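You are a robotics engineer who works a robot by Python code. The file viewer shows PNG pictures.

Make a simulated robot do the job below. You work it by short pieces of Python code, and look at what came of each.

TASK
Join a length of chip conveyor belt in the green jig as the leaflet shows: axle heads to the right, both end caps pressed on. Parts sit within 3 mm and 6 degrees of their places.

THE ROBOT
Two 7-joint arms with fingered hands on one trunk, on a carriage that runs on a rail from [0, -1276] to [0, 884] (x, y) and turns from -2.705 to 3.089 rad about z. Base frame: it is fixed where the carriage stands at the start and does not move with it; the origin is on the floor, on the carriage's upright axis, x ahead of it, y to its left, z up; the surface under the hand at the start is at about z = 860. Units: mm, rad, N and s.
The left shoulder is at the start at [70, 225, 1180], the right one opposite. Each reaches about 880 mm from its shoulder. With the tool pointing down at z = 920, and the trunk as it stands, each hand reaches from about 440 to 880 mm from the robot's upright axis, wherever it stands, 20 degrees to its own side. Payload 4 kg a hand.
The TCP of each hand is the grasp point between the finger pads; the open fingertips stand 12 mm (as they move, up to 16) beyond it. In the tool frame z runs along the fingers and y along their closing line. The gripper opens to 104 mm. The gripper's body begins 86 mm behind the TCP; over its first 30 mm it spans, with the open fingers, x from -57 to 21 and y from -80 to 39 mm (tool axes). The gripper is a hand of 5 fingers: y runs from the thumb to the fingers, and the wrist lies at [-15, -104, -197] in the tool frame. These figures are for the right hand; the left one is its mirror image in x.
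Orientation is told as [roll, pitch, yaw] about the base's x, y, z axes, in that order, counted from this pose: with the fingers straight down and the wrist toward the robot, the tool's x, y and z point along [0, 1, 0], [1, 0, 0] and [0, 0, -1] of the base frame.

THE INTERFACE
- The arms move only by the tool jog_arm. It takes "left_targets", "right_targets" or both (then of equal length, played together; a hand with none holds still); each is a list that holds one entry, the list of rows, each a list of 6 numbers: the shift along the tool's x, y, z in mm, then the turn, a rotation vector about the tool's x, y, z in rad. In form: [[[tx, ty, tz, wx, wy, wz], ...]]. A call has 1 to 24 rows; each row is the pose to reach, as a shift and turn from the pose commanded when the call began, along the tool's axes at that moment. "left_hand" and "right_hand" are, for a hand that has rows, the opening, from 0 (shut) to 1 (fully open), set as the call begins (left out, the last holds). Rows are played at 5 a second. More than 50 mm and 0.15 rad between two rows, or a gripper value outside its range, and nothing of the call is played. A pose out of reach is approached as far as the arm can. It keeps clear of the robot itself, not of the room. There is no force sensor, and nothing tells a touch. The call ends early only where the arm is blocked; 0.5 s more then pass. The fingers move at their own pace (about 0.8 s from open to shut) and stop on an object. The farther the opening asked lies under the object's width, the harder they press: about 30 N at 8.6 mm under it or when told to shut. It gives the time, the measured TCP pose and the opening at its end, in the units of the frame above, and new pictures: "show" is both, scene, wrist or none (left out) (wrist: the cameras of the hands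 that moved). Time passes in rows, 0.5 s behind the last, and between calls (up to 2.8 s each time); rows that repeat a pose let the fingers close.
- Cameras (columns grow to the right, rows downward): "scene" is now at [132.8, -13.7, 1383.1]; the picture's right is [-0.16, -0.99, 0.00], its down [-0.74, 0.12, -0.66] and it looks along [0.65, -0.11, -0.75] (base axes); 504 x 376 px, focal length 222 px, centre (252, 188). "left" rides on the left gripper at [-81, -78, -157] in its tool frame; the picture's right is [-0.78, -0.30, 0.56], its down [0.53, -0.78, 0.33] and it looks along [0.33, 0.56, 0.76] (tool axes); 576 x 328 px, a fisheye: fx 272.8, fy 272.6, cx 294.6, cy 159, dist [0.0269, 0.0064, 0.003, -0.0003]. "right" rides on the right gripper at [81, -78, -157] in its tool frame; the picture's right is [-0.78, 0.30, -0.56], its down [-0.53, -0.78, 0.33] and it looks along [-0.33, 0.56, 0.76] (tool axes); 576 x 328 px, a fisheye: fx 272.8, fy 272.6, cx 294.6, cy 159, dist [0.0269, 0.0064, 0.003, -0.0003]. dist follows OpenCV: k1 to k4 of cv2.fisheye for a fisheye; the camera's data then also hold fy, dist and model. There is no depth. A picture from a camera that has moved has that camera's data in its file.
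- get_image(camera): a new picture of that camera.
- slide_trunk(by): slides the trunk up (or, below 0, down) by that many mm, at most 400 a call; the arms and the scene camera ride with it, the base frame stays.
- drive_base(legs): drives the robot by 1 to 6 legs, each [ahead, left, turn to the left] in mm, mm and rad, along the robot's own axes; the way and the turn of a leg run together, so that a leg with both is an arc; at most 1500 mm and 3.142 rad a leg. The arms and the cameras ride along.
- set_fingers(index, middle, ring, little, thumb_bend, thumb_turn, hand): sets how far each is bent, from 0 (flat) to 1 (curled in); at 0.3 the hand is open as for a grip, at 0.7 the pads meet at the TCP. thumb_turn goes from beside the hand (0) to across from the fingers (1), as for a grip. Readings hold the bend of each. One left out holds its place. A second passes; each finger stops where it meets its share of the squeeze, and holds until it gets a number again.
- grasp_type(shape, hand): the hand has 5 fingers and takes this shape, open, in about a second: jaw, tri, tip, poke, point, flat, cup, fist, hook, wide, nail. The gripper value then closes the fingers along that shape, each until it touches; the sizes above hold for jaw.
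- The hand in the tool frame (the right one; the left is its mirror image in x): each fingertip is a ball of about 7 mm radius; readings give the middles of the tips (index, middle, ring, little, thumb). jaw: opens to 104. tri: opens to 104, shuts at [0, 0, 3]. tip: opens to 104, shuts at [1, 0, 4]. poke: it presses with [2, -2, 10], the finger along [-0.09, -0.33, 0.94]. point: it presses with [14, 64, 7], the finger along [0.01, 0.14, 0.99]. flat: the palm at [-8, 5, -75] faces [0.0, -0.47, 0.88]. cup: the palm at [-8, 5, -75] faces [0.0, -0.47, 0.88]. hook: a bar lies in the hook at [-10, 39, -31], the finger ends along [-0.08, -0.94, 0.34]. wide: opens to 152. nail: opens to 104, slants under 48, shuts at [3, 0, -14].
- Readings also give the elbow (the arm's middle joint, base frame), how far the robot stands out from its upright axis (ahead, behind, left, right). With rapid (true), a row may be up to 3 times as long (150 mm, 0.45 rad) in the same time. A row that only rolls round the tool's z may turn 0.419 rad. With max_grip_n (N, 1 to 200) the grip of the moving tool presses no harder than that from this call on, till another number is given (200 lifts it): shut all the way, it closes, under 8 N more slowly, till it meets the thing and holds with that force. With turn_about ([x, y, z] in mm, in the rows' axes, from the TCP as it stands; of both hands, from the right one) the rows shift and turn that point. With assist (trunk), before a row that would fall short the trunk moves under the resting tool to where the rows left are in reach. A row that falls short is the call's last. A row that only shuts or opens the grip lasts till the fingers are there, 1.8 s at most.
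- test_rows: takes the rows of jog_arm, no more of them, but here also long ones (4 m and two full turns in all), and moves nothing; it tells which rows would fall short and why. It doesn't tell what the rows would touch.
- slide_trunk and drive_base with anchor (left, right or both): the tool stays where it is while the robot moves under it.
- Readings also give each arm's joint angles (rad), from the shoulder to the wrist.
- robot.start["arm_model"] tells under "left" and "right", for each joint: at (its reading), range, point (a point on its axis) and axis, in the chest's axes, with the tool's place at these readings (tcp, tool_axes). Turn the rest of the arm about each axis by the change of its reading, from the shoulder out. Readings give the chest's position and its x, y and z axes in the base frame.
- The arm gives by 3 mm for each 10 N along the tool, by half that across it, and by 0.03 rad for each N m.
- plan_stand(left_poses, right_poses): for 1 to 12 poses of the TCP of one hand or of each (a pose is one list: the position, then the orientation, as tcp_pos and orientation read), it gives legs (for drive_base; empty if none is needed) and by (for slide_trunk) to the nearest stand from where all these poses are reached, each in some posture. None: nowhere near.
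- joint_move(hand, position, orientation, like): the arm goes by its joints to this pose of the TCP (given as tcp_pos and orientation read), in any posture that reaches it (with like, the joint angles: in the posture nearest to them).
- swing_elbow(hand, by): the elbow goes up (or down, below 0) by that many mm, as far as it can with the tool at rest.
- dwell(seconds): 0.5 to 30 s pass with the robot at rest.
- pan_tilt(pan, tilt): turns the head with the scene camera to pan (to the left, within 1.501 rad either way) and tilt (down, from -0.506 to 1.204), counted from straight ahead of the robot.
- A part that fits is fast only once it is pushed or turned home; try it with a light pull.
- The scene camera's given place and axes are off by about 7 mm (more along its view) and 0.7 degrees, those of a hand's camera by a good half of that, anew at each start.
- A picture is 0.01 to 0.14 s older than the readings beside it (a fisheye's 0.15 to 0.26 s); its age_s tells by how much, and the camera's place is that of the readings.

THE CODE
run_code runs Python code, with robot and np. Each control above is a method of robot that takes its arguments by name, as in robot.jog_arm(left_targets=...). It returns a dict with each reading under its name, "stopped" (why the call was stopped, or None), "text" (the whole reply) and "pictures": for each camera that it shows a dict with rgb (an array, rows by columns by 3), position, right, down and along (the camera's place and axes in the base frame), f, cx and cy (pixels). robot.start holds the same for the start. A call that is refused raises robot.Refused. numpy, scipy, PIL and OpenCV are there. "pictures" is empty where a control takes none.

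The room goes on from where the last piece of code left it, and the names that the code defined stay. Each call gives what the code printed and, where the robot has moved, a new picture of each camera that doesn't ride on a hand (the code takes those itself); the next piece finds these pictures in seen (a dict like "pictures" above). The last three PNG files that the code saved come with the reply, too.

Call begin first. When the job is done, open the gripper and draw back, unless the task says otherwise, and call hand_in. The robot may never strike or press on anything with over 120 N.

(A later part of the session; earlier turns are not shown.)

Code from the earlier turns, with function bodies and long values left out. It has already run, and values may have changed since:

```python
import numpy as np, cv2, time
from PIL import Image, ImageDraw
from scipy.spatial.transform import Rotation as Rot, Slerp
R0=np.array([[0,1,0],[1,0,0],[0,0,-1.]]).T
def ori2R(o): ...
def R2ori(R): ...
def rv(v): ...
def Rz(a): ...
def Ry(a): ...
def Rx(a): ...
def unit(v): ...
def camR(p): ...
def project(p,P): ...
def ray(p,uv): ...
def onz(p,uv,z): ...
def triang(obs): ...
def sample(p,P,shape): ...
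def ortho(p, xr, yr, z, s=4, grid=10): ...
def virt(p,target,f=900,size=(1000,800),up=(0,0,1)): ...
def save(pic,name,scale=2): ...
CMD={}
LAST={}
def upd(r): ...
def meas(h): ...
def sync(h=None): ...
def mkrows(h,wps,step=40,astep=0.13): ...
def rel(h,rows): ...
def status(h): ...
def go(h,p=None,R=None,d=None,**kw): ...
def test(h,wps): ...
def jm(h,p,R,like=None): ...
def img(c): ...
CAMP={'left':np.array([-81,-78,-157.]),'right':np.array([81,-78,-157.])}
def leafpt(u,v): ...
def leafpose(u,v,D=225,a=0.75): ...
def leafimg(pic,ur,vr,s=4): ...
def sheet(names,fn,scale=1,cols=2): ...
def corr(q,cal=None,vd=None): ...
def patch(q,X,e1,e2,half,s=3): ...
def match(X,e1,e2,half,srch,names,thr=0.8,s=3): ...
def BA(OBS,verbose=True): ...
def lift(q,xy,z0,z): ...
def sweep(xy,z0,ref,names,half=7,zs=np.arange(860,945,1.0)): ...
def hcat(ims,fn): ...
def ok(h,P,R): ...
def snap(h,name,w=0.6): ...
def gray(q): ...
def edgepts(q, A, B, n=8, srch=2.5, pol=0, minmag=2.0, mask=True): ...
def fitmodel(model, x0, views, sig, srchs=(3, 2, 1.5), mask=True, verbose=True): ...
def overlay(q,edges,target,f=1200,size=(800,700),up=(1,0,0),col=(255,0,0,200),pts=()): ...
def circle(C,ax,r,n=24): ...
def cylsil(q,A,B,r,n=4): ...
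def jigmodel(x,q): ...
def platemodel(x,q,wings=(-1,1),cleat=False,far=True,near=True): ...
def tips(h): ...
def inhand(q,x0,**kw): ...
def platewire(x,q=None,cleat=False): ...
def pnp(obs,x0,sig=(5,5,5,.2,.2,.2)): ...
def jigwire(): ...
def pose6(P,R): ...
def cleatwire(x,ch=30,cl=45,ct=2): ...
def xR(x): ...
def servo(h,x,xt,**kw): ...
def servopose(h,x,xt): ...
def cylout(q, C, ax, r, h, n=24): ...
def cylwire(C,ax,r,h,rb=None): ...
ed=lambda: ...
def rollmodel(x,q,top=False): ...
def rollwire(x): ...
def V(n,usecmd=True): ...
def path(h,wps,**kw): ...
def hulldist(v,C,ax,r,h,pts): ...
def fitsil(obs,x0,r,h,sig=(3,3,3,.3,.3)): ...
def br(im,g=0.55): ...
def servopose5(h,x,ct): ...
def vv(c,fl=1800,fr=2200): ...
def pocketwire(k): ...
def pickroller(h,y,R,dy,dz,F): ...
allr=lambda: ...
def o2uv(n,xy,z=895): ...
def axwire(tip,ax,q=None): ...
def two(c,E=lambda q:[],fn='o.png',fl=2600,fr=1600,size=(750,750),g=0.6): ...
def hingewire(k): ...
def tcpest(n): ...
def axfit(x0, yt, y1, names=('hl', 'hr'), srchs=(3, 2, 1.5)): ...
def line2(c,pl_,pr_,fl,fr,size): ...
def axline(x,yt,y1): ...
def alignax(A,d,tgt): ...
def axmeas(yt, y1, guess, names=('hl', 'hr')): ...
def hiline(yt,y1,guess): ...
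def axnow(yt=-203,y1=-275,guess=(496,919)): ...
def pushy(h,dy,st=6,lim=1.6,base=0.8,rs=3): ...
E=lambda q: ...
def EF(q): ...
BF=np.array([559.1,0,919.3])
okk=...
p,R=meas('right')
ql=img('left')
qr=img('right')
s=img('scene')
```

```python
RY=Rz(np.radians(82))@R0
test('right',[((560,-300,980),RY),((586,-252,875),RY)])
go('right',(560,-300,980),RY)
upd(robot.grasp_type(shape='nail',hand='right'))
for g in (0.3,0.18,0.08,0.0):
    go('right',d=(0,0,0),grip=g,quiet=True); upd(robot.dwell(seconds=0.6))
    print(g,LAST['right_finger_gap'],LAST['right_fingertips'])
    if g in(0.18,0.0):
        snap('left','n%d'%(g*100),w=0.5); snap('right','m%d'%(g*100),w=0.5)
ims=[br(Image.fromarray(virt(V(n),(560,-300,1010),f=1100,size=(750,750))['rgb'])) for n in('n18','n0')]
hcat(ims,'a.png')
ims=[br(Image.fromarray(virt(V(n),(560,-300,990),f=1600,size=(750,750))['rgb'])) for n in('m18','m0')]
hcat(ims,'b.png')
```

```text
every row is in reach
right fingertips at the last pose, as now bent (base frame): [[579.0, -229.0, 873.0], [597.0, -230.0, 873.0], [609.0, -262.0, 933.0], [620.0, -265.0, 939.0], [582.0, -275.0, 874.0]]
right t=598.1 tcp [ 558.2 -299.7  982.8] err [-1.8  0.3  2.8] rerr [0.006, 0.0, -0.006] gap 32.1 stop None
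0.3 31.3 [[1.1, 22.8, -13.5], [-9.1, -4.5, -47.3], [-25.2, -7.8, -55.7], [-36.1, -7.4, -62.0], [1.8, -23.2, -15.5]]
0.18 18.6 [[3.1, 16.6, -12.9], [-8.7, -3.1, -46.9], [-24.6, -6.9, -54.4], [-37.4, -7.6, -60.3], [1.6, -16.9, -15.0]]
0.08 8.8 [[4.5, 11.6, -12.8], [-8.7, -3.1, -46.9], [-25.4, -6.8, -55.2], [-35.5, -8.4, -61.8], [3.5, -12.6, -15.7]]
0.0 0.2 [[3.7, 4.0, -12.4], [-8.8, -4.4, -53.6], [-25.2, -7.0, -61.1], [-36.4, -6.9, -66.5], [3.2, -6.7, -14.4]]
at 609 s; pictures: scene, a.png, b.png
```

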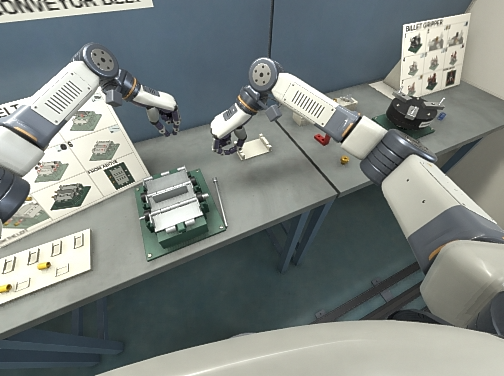

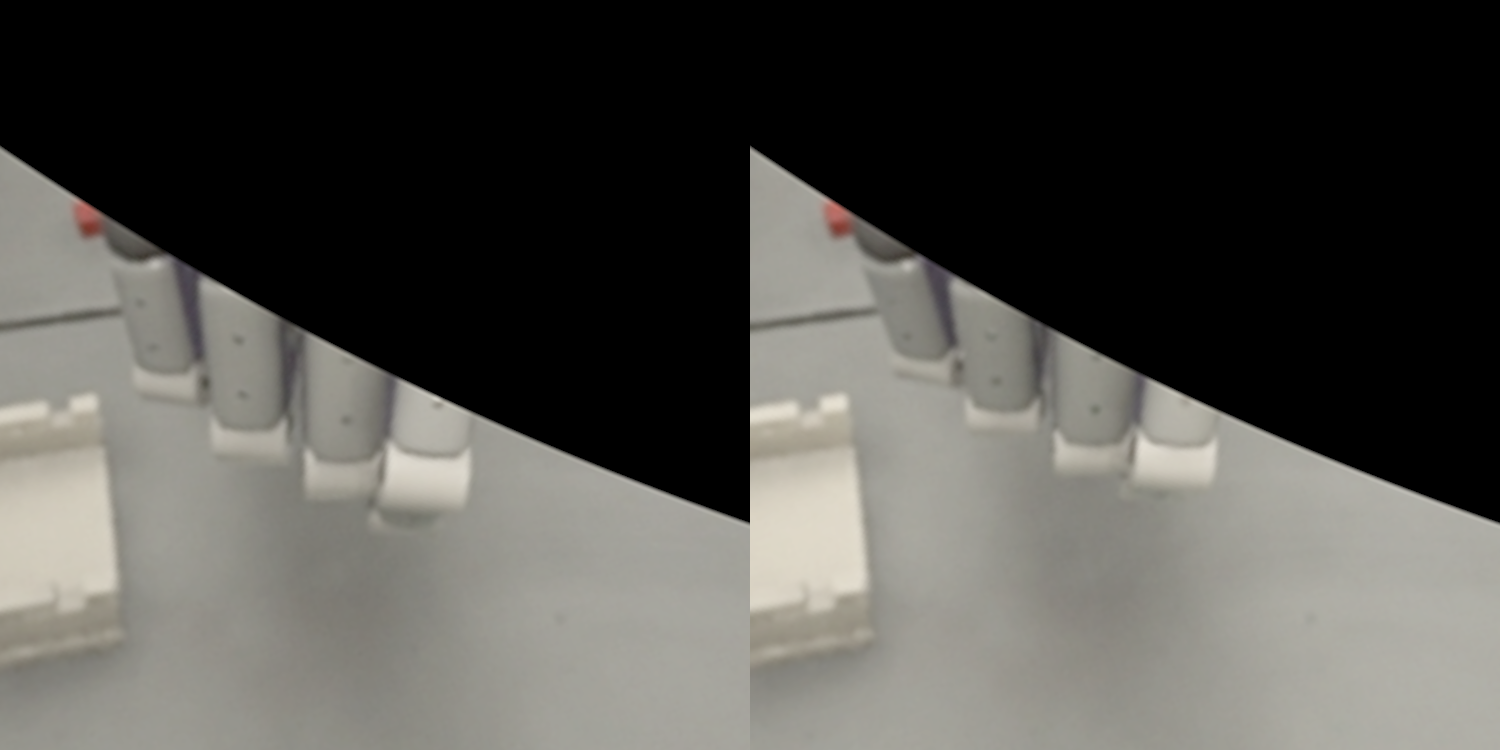

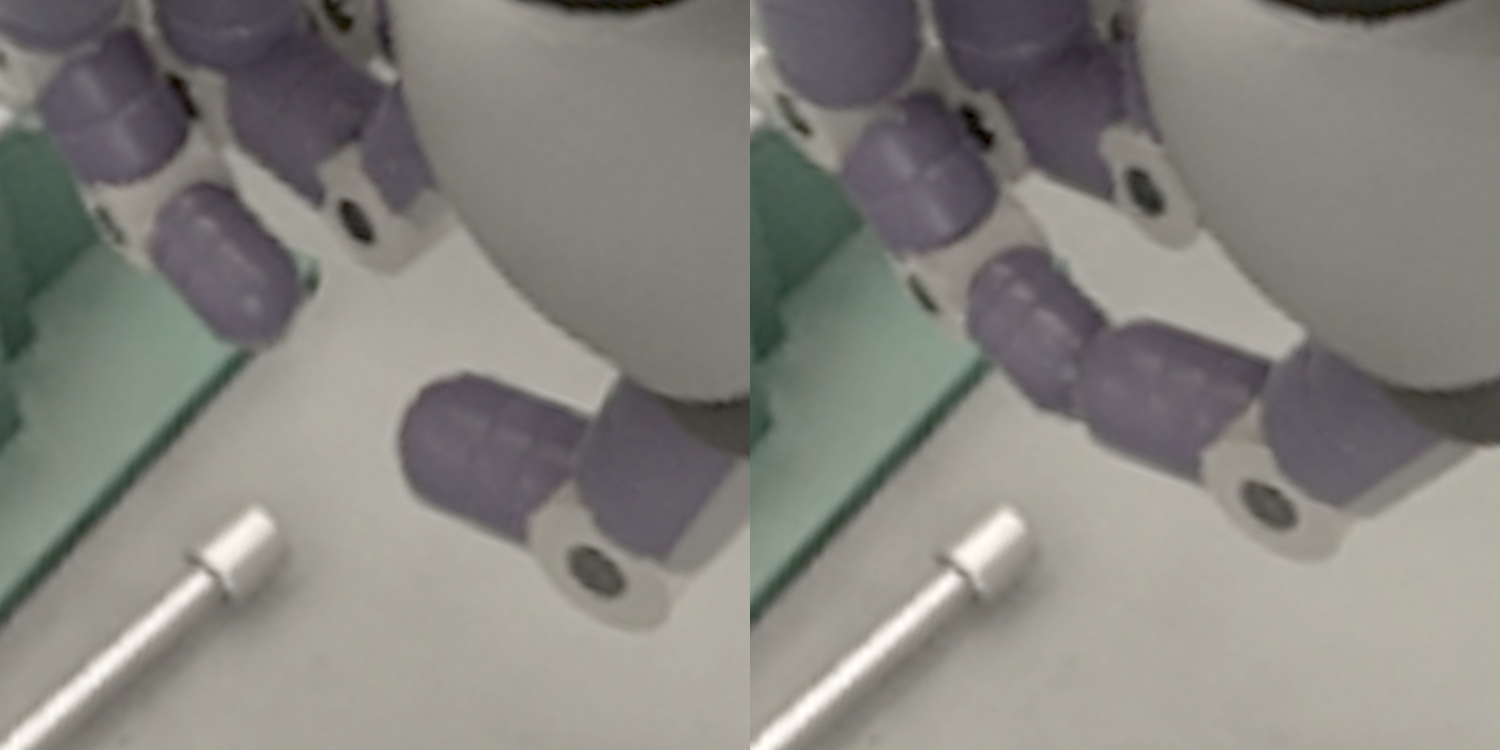

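```python
TZ=861.0
def axon(x):
    tip=np.array([x[0],x[1],TZ+4+x[3]]); ax=-unit([np.cos(x[2]),np.sin(x[2]),3.5/166])
    return tip,ax
def axm(x,q):
    tip,ax=axon(x)
    return cylsil(q,tip-ax*3,tip-ax*160,4.0,n=24)+cylsil(q,tip-ax*167,tip-ax*179,7.5,n=4)
xa=fitmodel(axm,[411,-226.7,np.radians(-8),0],[V('hr'),V('hl')],[0.5,3,0.05,2],srchs=(3,2))
tip,ax=axon(xa); print(tip,ax,tip-ax*172.5)
two(tip-ax*150,E=lambda q:axwire(tip,ax,q),fn='a.png',fl=1800,fr=1800)
two(tip-ax*30,E=lambda q:axwire(tip,ax,q),fn='b.png',fl=2400,fr=1800)
```

```text
fit [411.001, -228.356, -0.14, -6.085] 
 sd [0.5, 0.188, 0.002, 0.282] n 51 med px 0.21
[ 411.   -228.36  858.91] [-0.99  0.14 -0.02] [ 581.78 -252.37  862.55]
at 609 s; pictures: a.png, b.png
```

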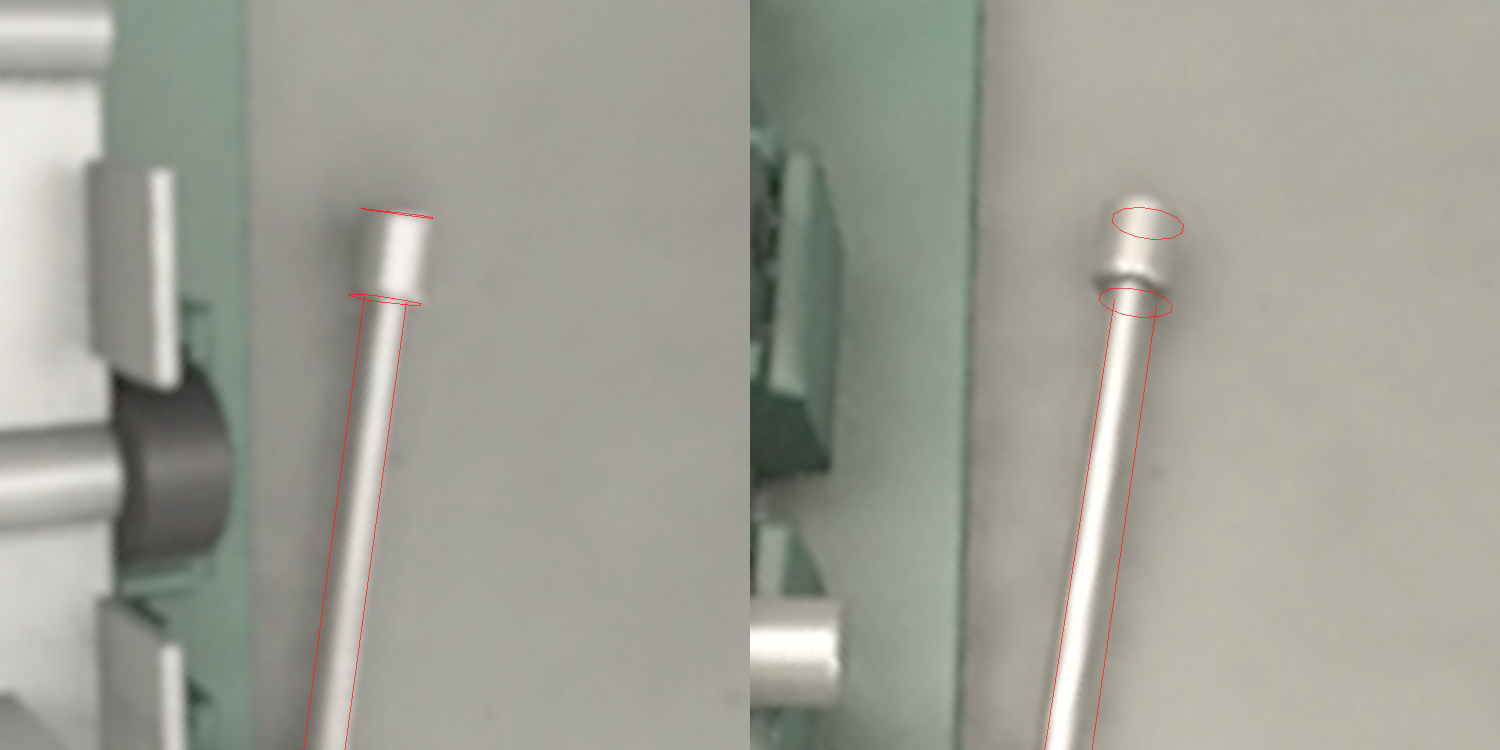

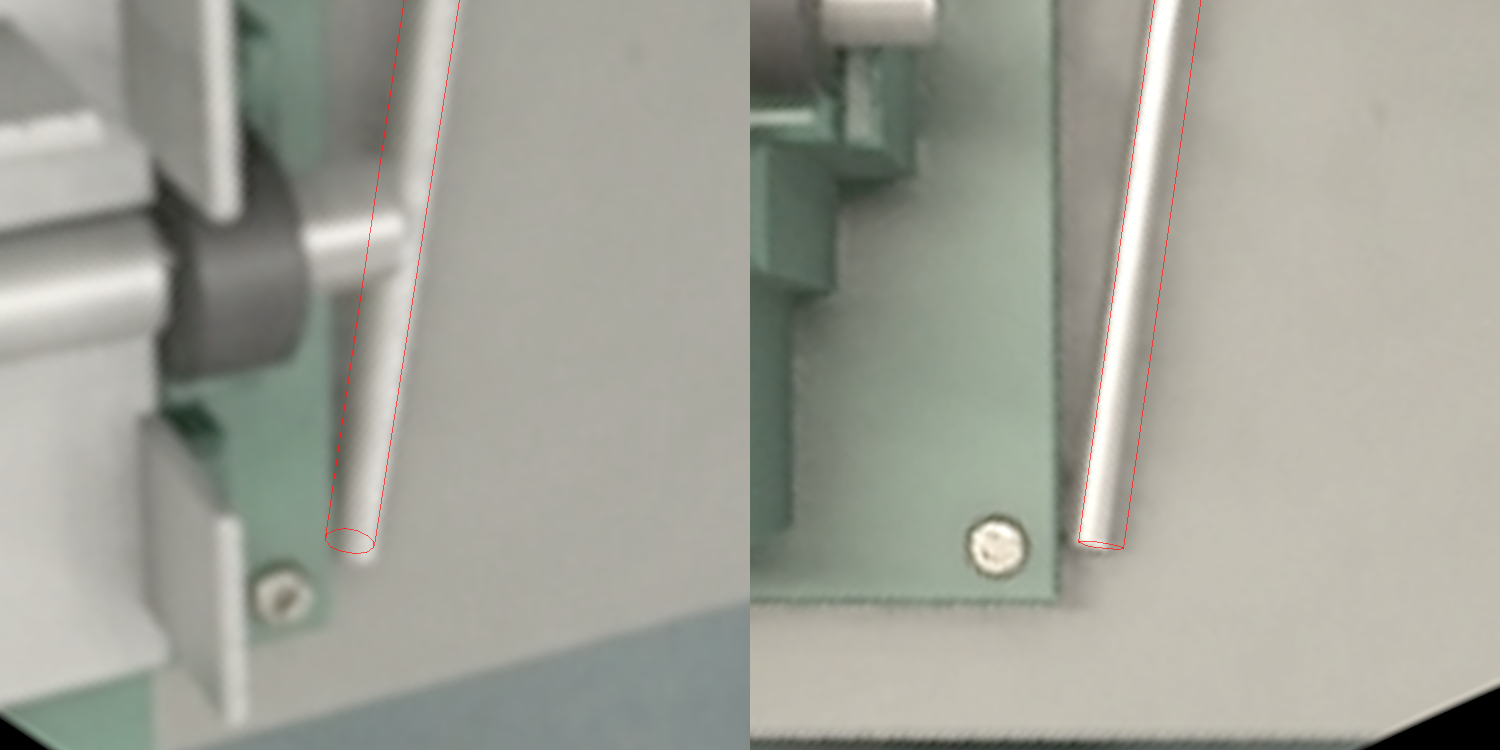

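```python
upd(robot.grasp_type(shape='tip',hand='right'))
go('right',d=(0,0,0),grip=0.24); upd(robot.dwell(seconds=0.5)); print(LAST['right_fingertips'])
go('right',(584.5,-252,930),RY,step=25)
go('right',(584.5,-252,888),RY,step=10)
print(np.round(tips('right'),1))
snap('right','hr'); snap('left','hl')
tip=np.array([412,-227.3,864]); ax=-unit([np.cos(-0.138),np.sin(-0.138),3.5/166])
T=tips('right')
def EE(q): return axwire(tip,ax,q)+circle(T[0],q['position']-T[0],7)+circle(T[4],q['position']-T[4],7)
two((583,-245,880),E=EE,fn='a.png',fl=1500,fr=1200)
save(V('hr'),'b.png',2)
```

```text
right t=611.7 tcp [ 558.3 -299.4  982.3] err [-1.7  0.6  2.3] rerr [0.006, 0.002, -0.008] gap 24.3 stop None
[[1.7, 18.8, 4.4], [-9.5, -3.9, -46.4], [-25.5, -7.2, -55.1], [-35.8, -7.8, -61.8], [0.0, -20.8, 3.7]]
right t=613.3 tcp [ 584.  -253.3  930.8] err [-0.5 -1.3  0.8] rerr [0.005, 0.0, -0.006] gap 26.6 stop None
right t=614.6 tcp [ 584.4 -251.8  890.4] err [-0.1  0.2  2.4] rerr [0.005, 0.001, -0.006] gap 26.6 stop None
[[ 585.4 -232.9  886.1]
 [ 593.3 -257.3  936.8]
 [ 608.7 -262.9  945.4]
 [ 618.8 -265.   952.1]
 [ 581.4 -272.4  886.6]]
at 616 s; pictures: scene, a.png, b.png
```

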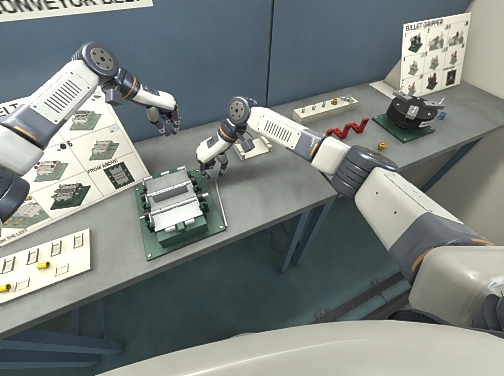

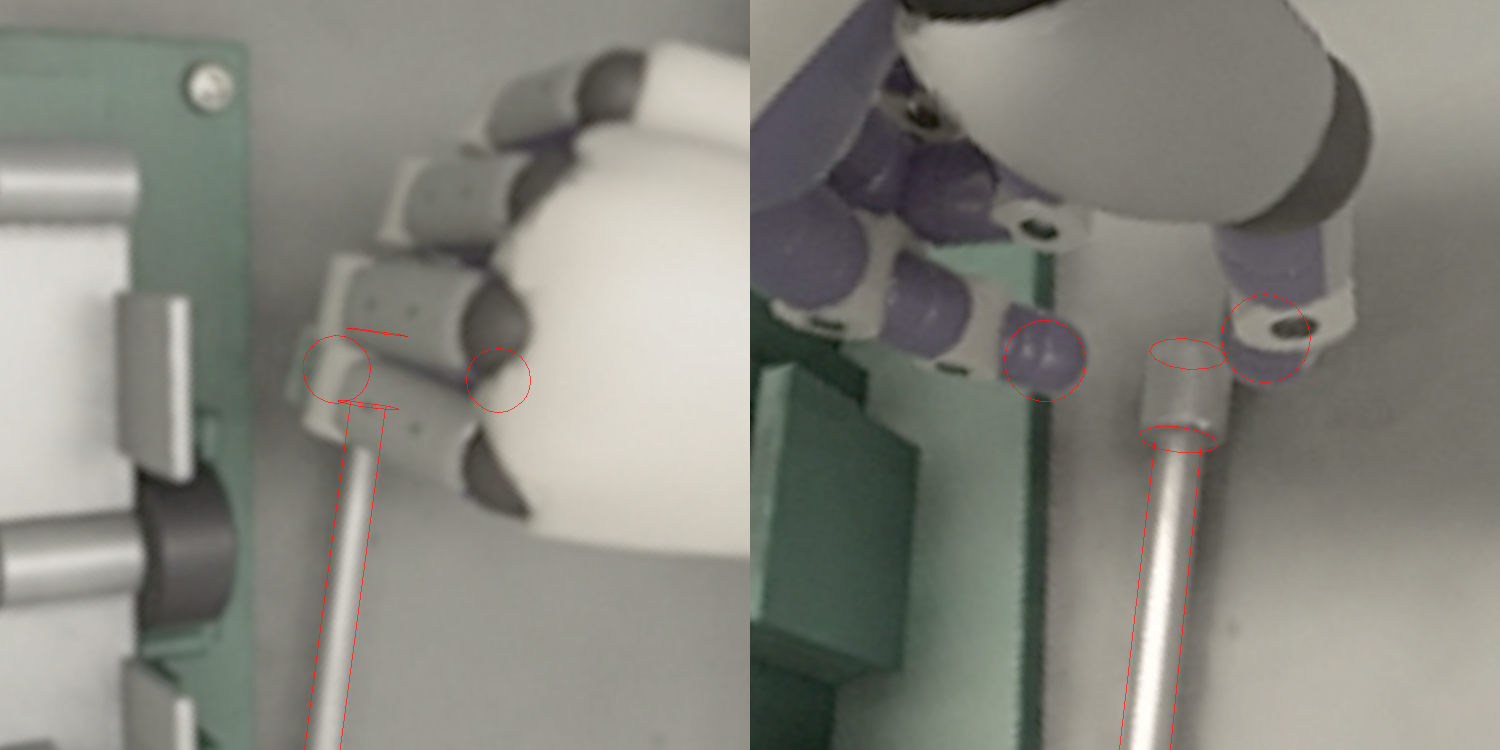

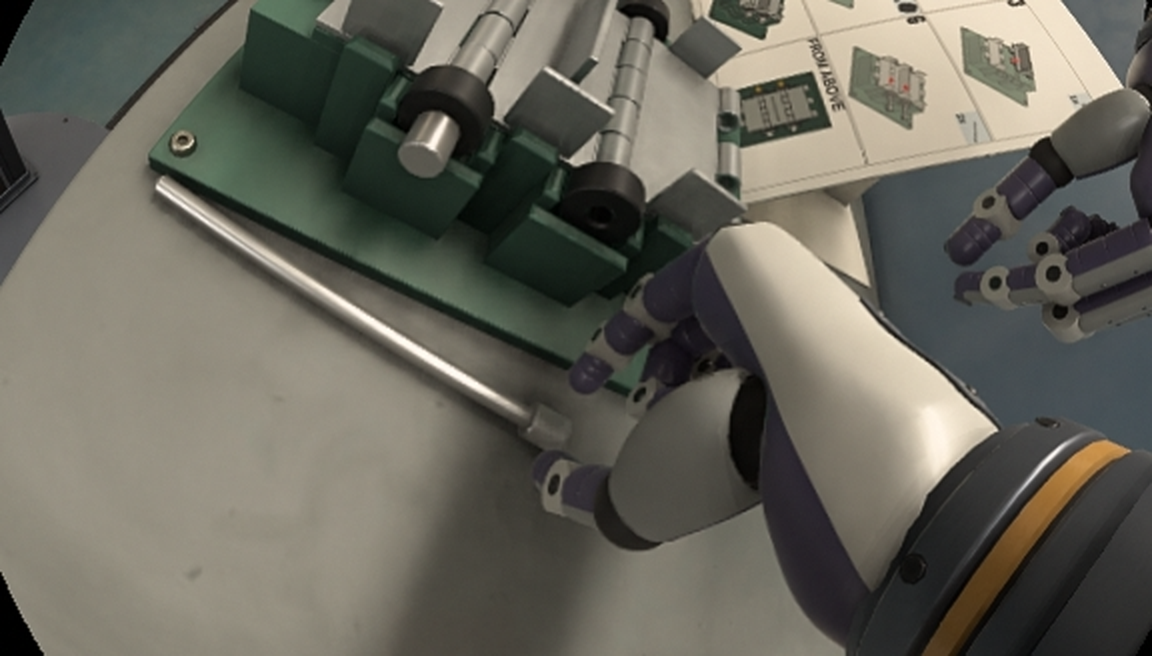

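```python
go('right',(584.2,-251.5,876),step=5)
go('right',(584.2,-251.5,873),step=2)
go('right',(584.2,-251.5,871),step=1)
print(np.round(tips('right')[[0,4]],1))
go('right',d=(0,0,0),grip=0.0,max_grip_n=4); upd(robot.dwell(seconds=0.8)); status('right')
print(np.round(tips('right')[[0,4]],1))
go('right',d=(10,-1.4,1.5),step=4)
snap('right','hr')
save(V('hr'),'b.png',2)
```

```text
right t=616.8 tcp [ 582.5 -250.6  877.8] err [-1.7  0.9  1.8] rerr [0.005, 0.001, -0.006] gap 26.6 stop None
right t=617.4 tcp [ 584.5 -251.1  874.3] err [0.3 0.4 1.3] rerr [0.005, 0.001, -0.006] gap 26.6 stop None
right t=618.1 tcp [ 584.9 -250.3  871.9] err [0.7 1.2 0.9] rerr [0.005, 0.001, -0.006] gap 26.6 stop None
[[ 585.9 -231.4  867.6]
 [ 581.9 -270.9  868.1]]
right t=619.7 tcp [ 584.9 -250.3  871.9] err [0.7 1.2 0.9] rerr [0.005, 0.001, -0.006] gap 14.8 stop None
right t=620.5 tcp [ 584.9 -250.3  871.9] err [0.7 1.2 0.9] rerr [0.005, 0.001, -0.006] gap 14.8 stop None
[[ 585.6 -238.5  868.5]
 [ 583.8 -264.3  869.8]]
right t=621.4 tcp [ 593.1 -252.6  874.9] err [-1.1  0.3  2.4] rerr [0.006, 0.002, -0.007] gap 14.8 stop None
at 622 s; pictures: scene, b.png
```

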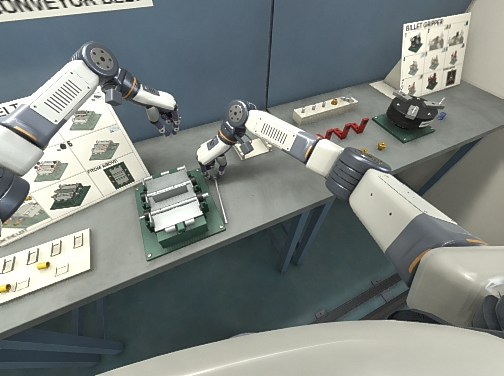

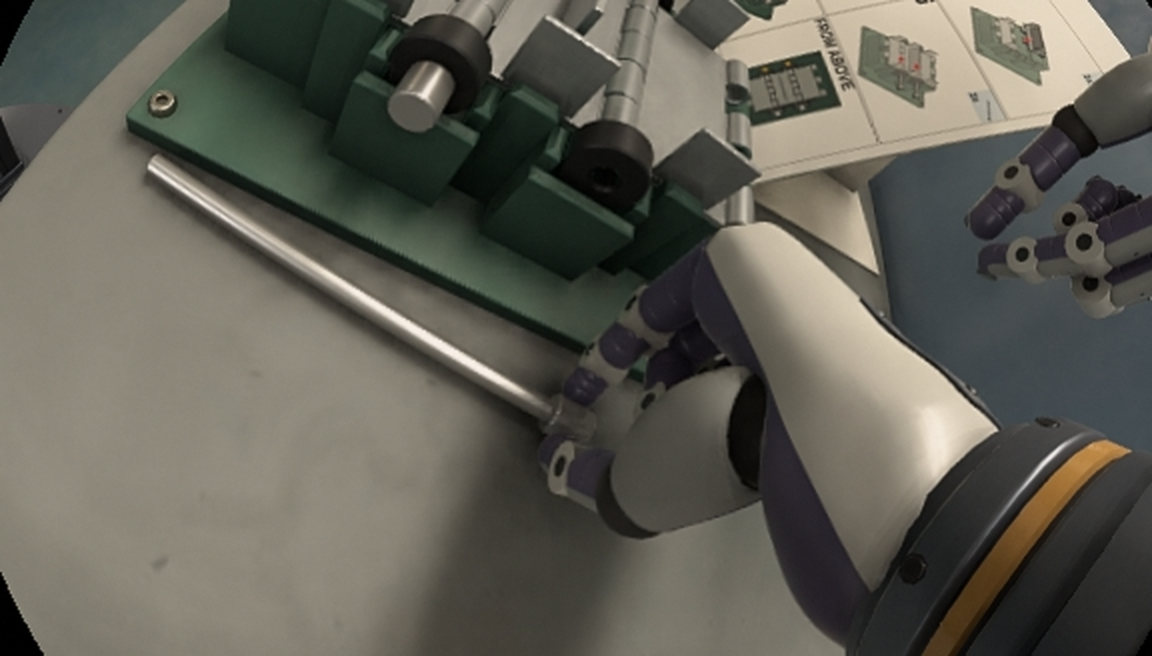

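```python
p0=CMD['right'][0].copy(); b0=np.radians(-8); L=172.5
tp=p0[:2]-L*np.array([np.cos(b0),np.sin(b0)])
wps=[]; n=16; b=b0
for i in range(n):
    b=b0+np.radians(-40)*(i+1)/n
    tp=tp+2.2*np.array([np.cos(b),np.sin(b)])
    h=tp+L*np.array([np.cos(b),np.sin(b)])
    wps.append((np.r_[h,872.0],Rz(np.pi/2+b)@R0))
print(tp,wps[-1][0])
path('right',wps,step=10)
go('right',d=(0,0,-1.0),step=1)
snap('right','hr'); snap('left','hl',w=0.5)
save(V('hr'),'b.png',2); save(V('hl'),'a.png',2)
```

```text
[ 453.47 -245.75] [ 568.9  -373.94  872.  ]
right t=625.6 tcp [ 567.1 -373.   874.7] err [-1.8   0.94  2.7 ] rerr [0.001, 0.001, -0.0] gap 14.3 stop None
right t=626.1 tcp [ 568.2 -372.5  874.1] err [-0.7   1.44  3.1 ] rerr [0.001, 0.002, -0.0] gap 14.3 stop None
at 627 s; pictures: scene, b.png, a.png
```

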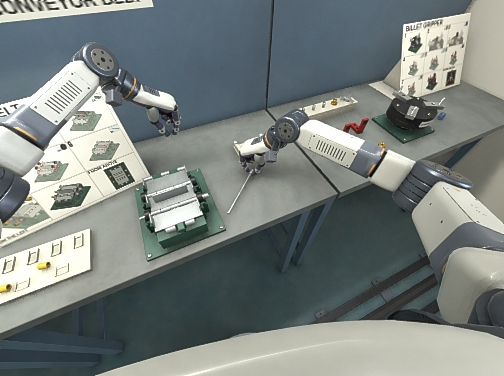

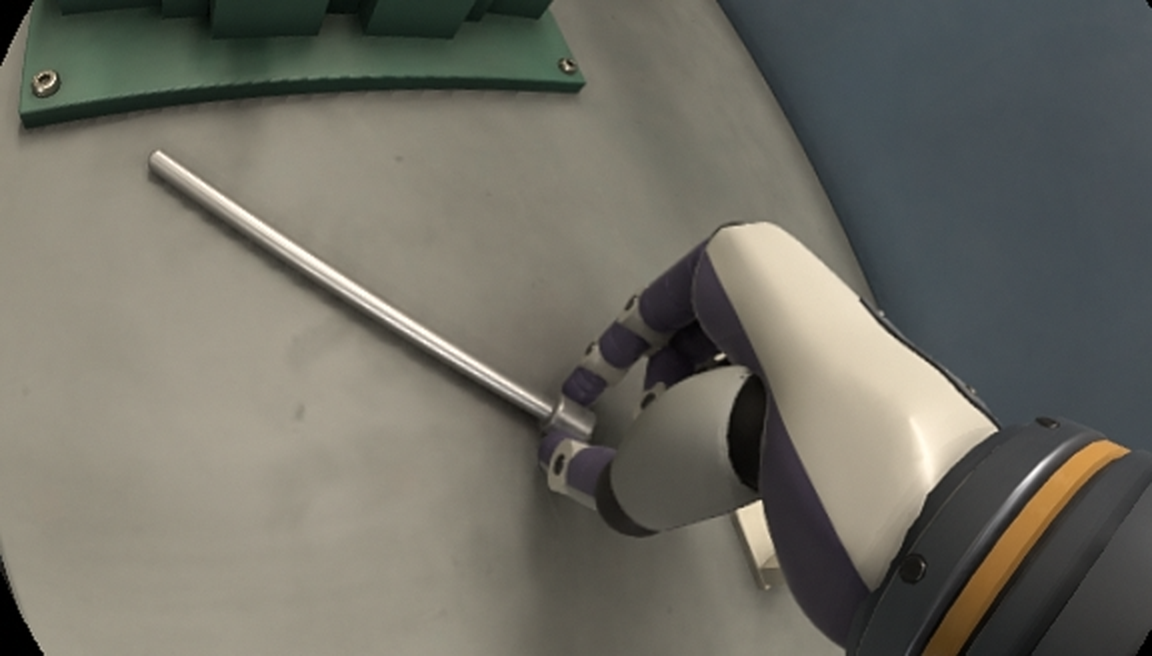

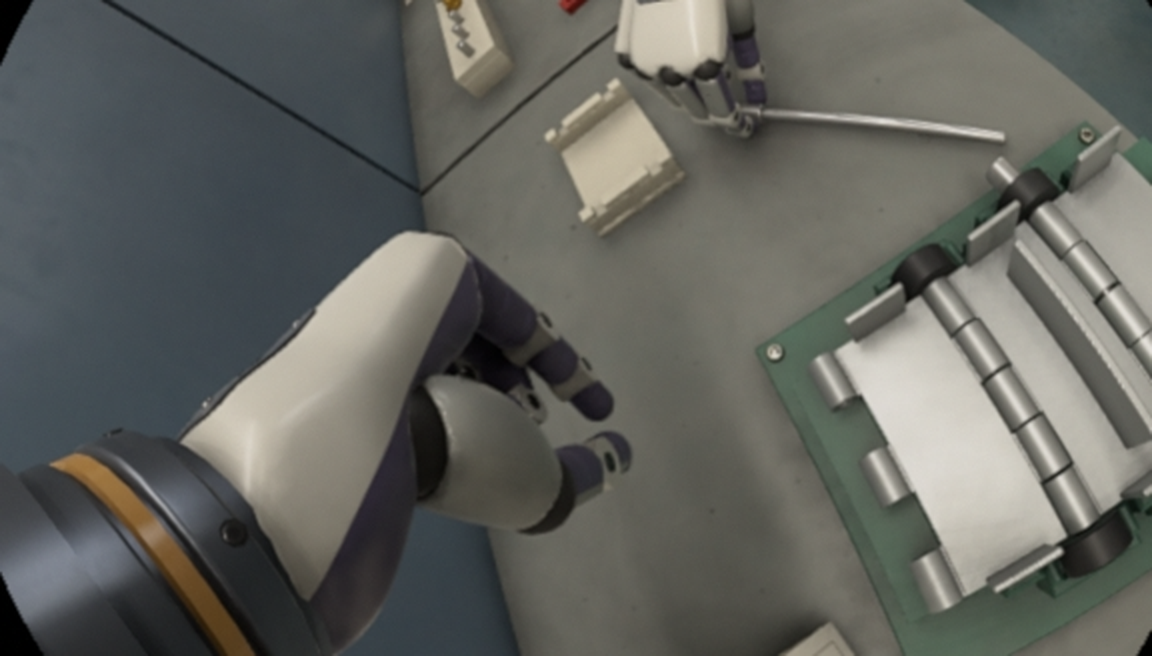

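```python
go('right',d=(0,0,-1.2),step=1)
go('right',d=(0,0,0),grip=0.19); upd(robot.dwell(seconds=1.5)); status('right')
go('right',d=(0,0,30),step=8)
RB=CMD['right'][1]
go('right',(530,-330,925),RB,step=20)
upd(robot.grasp_type(shape='nail',hand='right'))
go('right',d=(0,0,0),grip=0.18); 
snap('right','hr'); snap('left','hl',w=0.5)
print(LAST['right_fingertips'])
tip=np.array([453.5,-245.7,864]); b=np.radians(-48); ax=-unit([np.cos(b),np.sin(b),3.5/166])
two(tip-ax*90,E=lambda q:axwire(tip,ax,q),fn='a.png',fl=1400,fr=800)
save(V('hr'),'b.png',2)
```

```text
right t=627.8 tcp [ 567.1 -373.8  872.1] err [-1.8   0.14  2.3 ] rerr [0.001, 0.002, -0.0] gap 14.3 stop None
right t=629.0 tcp [ 567.3 -374.1  871.6] err [-1.6  -0.16  1.8 ] rerr [0.001, 0.002, -0.0] gap 18.1 stop None
right t=630.5 tcp [ 567.4 -374.   871.6] err [-1.5  -0.06  1.8 ] rerr [0.001, 0.002, -0.0] gap 19.3 stop None
right t=631.7 tcp [ 565.9 -373.8  901.2] err [-3.    0.14  1.4 ] rerr [0.001, 0.002, -0.0] gap 21.7 stop None
right t=633.0 tcp [ 528.5 -329.6  926.3] err [-1.5  0.4  1.3] rerr [-0.001, 0.001, -0.0] gap 22.2 stop None
right t=636.5 tcp [ 528.7 -329.9  926.2] err [-1.3  0.1  1.2] rerr [0.001, 0.002, -0.0] gap 18.7 stop None
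[[3.3, 16.2, -13.2], [-8.8, -4.2, -46.9], [-25.2, -7.5, -54.8], [-36.1, -8.2, -60.8], [1.7, -16.9, -14.5]]
at 638 s; pictures: scene, a.png, b.png
```

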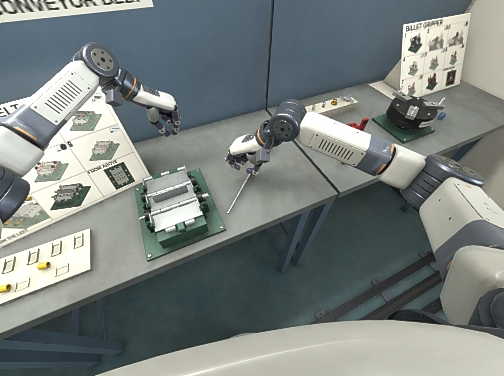

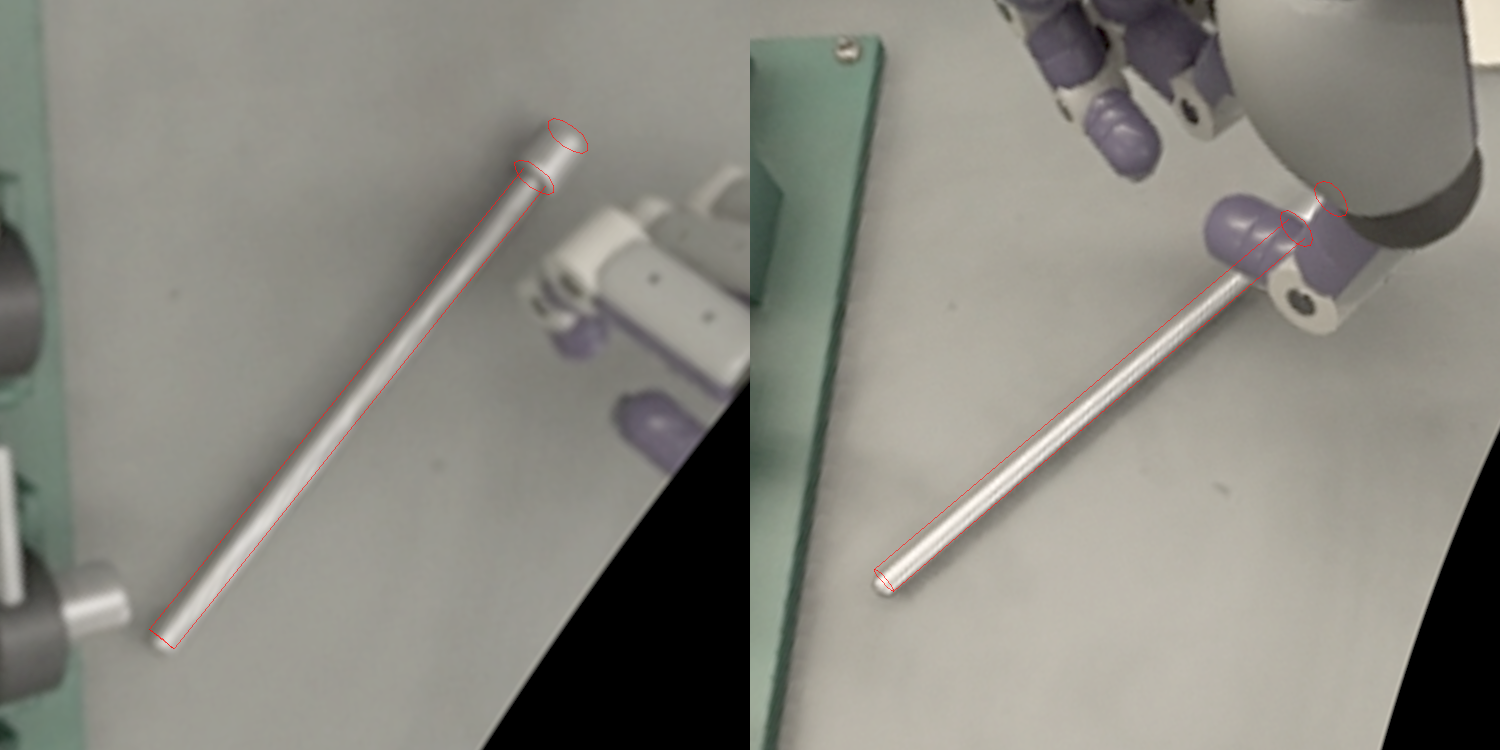

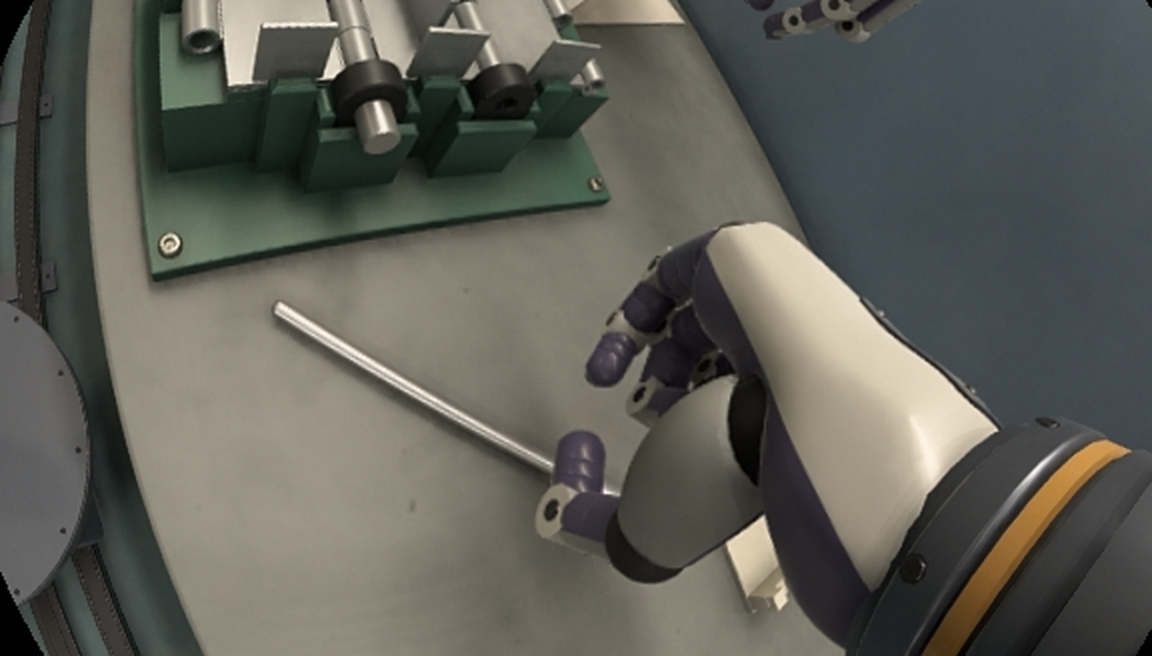

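```python
go('right',(526.7,-325.8,875),RB,step=15)
go('right',(526.7,-325.8,859),RB,step=5)
for z in (857,855.5,854,853,852):
    go('right',(526.7,-325.8,z),RB,step=2,quiet=True); upd(robot.dwell(seconds=0.5)); status('right'); print('  ',np.round(tips('right')[[0,4]],1).tolist())
    if meas('right')[0][2]-z>3.5: break
snap('right','hr'); snap('left','hl',w=0.5)
T=tips('right')
def EE(q): return axwire(tip,ax,q)+circle(T[0],q['position']-T[0],7)+circle(T[4],q['position']-T[4],7)
two(tip-ax*104,E=lambda q:[],fn='a.png',fl=2600,fr=1600)
two(tip-ax*104,E=EE,fn='b.png',fl=2600,fr=1600)
```

```text
right t=638.9 tcp [ 524.4 -325.8  875.2] err [-2.3  0.   0.2] rerr [0.0, 0.004, 0.003] gap 18.4 stop None
right t=640.0 tcp [ 525.6 -325.1  859.9] err [-1.1  0.7  0.9] rerr [-0.001, 0.001, 0.001] gap 18.4 stop None
right t=641.0 tcp [ 526.1 -324.2  858.1] err [-0.6  1.6  1.1] rerr [-0.001, 0.001, 0.001] gap 18.4 stop None
   [[535.9, -310.9, 871.3], [512.4, -334.2, 872.6]]
right t=642.1 tcp [ 525.4 -326.3  856.2] err [-1.3 -0.5  0.7] rerr [-0.001, 0.001, 0.001] gap 18.4 stop None
   [[535.2, -313.0, 869.4], [511.7, -336.3, 870.7]]
right t=643.2 tcp [ 524.9 -325.3  855.3] err [-1.8  0.5  1.3] rerr [-0.001, 0.001, 0.001] gap 18.4 stop None
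   [[534.7, -312.0, 868.5], [511.2, -335.3, 869.8]]
right t=644.2 tcp [ 525.4 -324.3  854. ] err [-1.3  1.5  1. ] rerr [-0.001, 0.001, 0.001] gap 18.4 stop None
   [[535.2, -311.0, 867.2], [511.7, -334.3, 868.5]]
right t=645.2 tcp [ 525.3 -325.1  852.4] err [-1.4  0.7  0.4] rerr [-0.001, 0.001, 0.001] gap 20.2 stop None
   [[536.2, -311.9, 866.3], [511.6, -335.1, 866.9]]
at 646 s; pictures: scene, a.png, b.png
```

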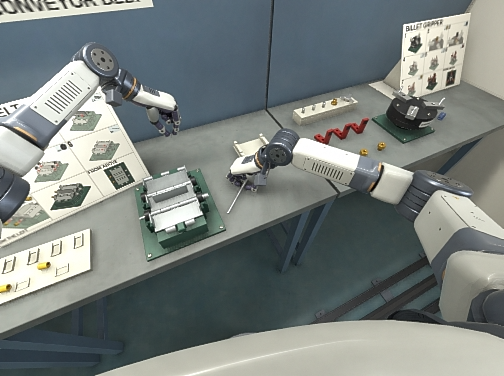

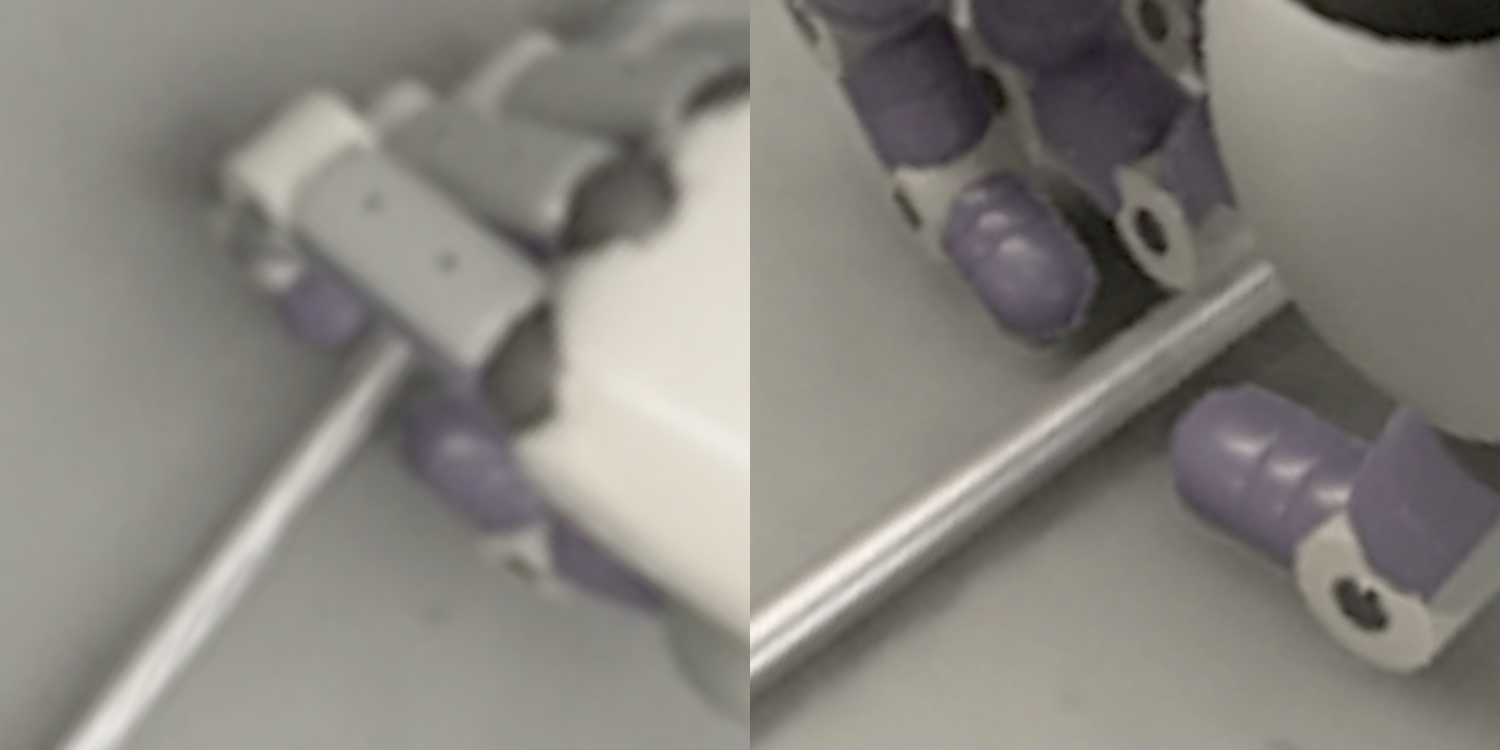

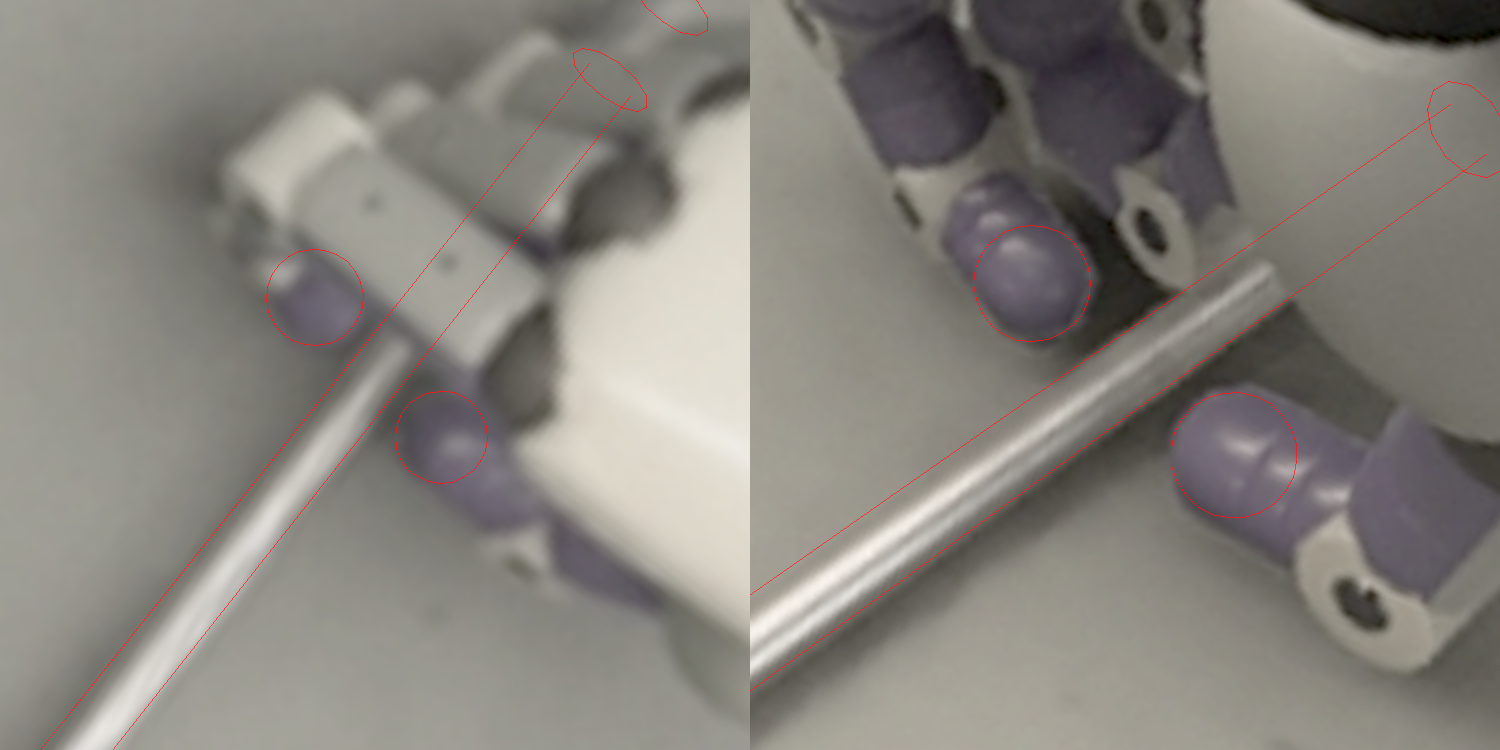

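```python
go('right',d=(0,0,-0.6),step=1)
go('right',d=(0,0,0),grip=0.0,max_grip_n=5); upd(robot.dwell(seconds=0.6)); status('right'); print(LAST['right_fingertips'])
go('right',d=(0,0,10),step=5); print(LAST['right_fingertips'])
snap('right','hr'); snap('left','hl',w=0.5); status('right')
tipL=tip+ax*1.2+np.array([0,0,9.5])
two(tipL-ax*90,E=lambda q:axwire(tipL,ax,q),fn='a.png',fl=1400,fr=800)
two(tipL-ax*104,E=lambda q:[],fn='b.png',fl=2600,fr=1600)
```

```text
right t=646.6 tcp [ 525.4 -325.   852.6] err [-1.3  0.8  1.2] rerr [-0.001, 0.001, 0.001] gap 20.4 stop None
right t=648.0 tcp [ 525.3 -325.2  852.5] err [-1.4  0.6  1.1] rerr [-0.001, 0.001, 0.001] gap 4.3 stop None
right t=648.6 tcp [ 525.2 -325.1  852.8] err [-1.5  0.7  1.4] rerr [-0.001, 0.001, 0.001] gap 3.1 stop None
[[3.8, 6.0, -13.5], [-8.1, -3.1, -55.5], [-24.1, -7.1, -62.5], [-36.0, -7.8, -68.6], [2.5, -12.9, -15.0]]
right t=649.4 tcp [ 526.7 -325.3  863.9] err [0.  0.5 2.5] rerr [-0.001, 0.001, 0.001] gap 3.1 stop None
[[3.8, 6.0, -13.5], [-7.3, -1.7, -56.8], [-25.1, -5.0, -64.5], [-37.1, -6.0, -69.4], [3.0, -12.0, -15.8]]
right t=650.5 tcp [ 526.6 -325.2  863.7] err [-0.1  0.6  2.3] rerr [-0.001, 0.001, 0.001] gap 3.1 stop None
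at 651 s; pictures: scene, a.png, b.png
```

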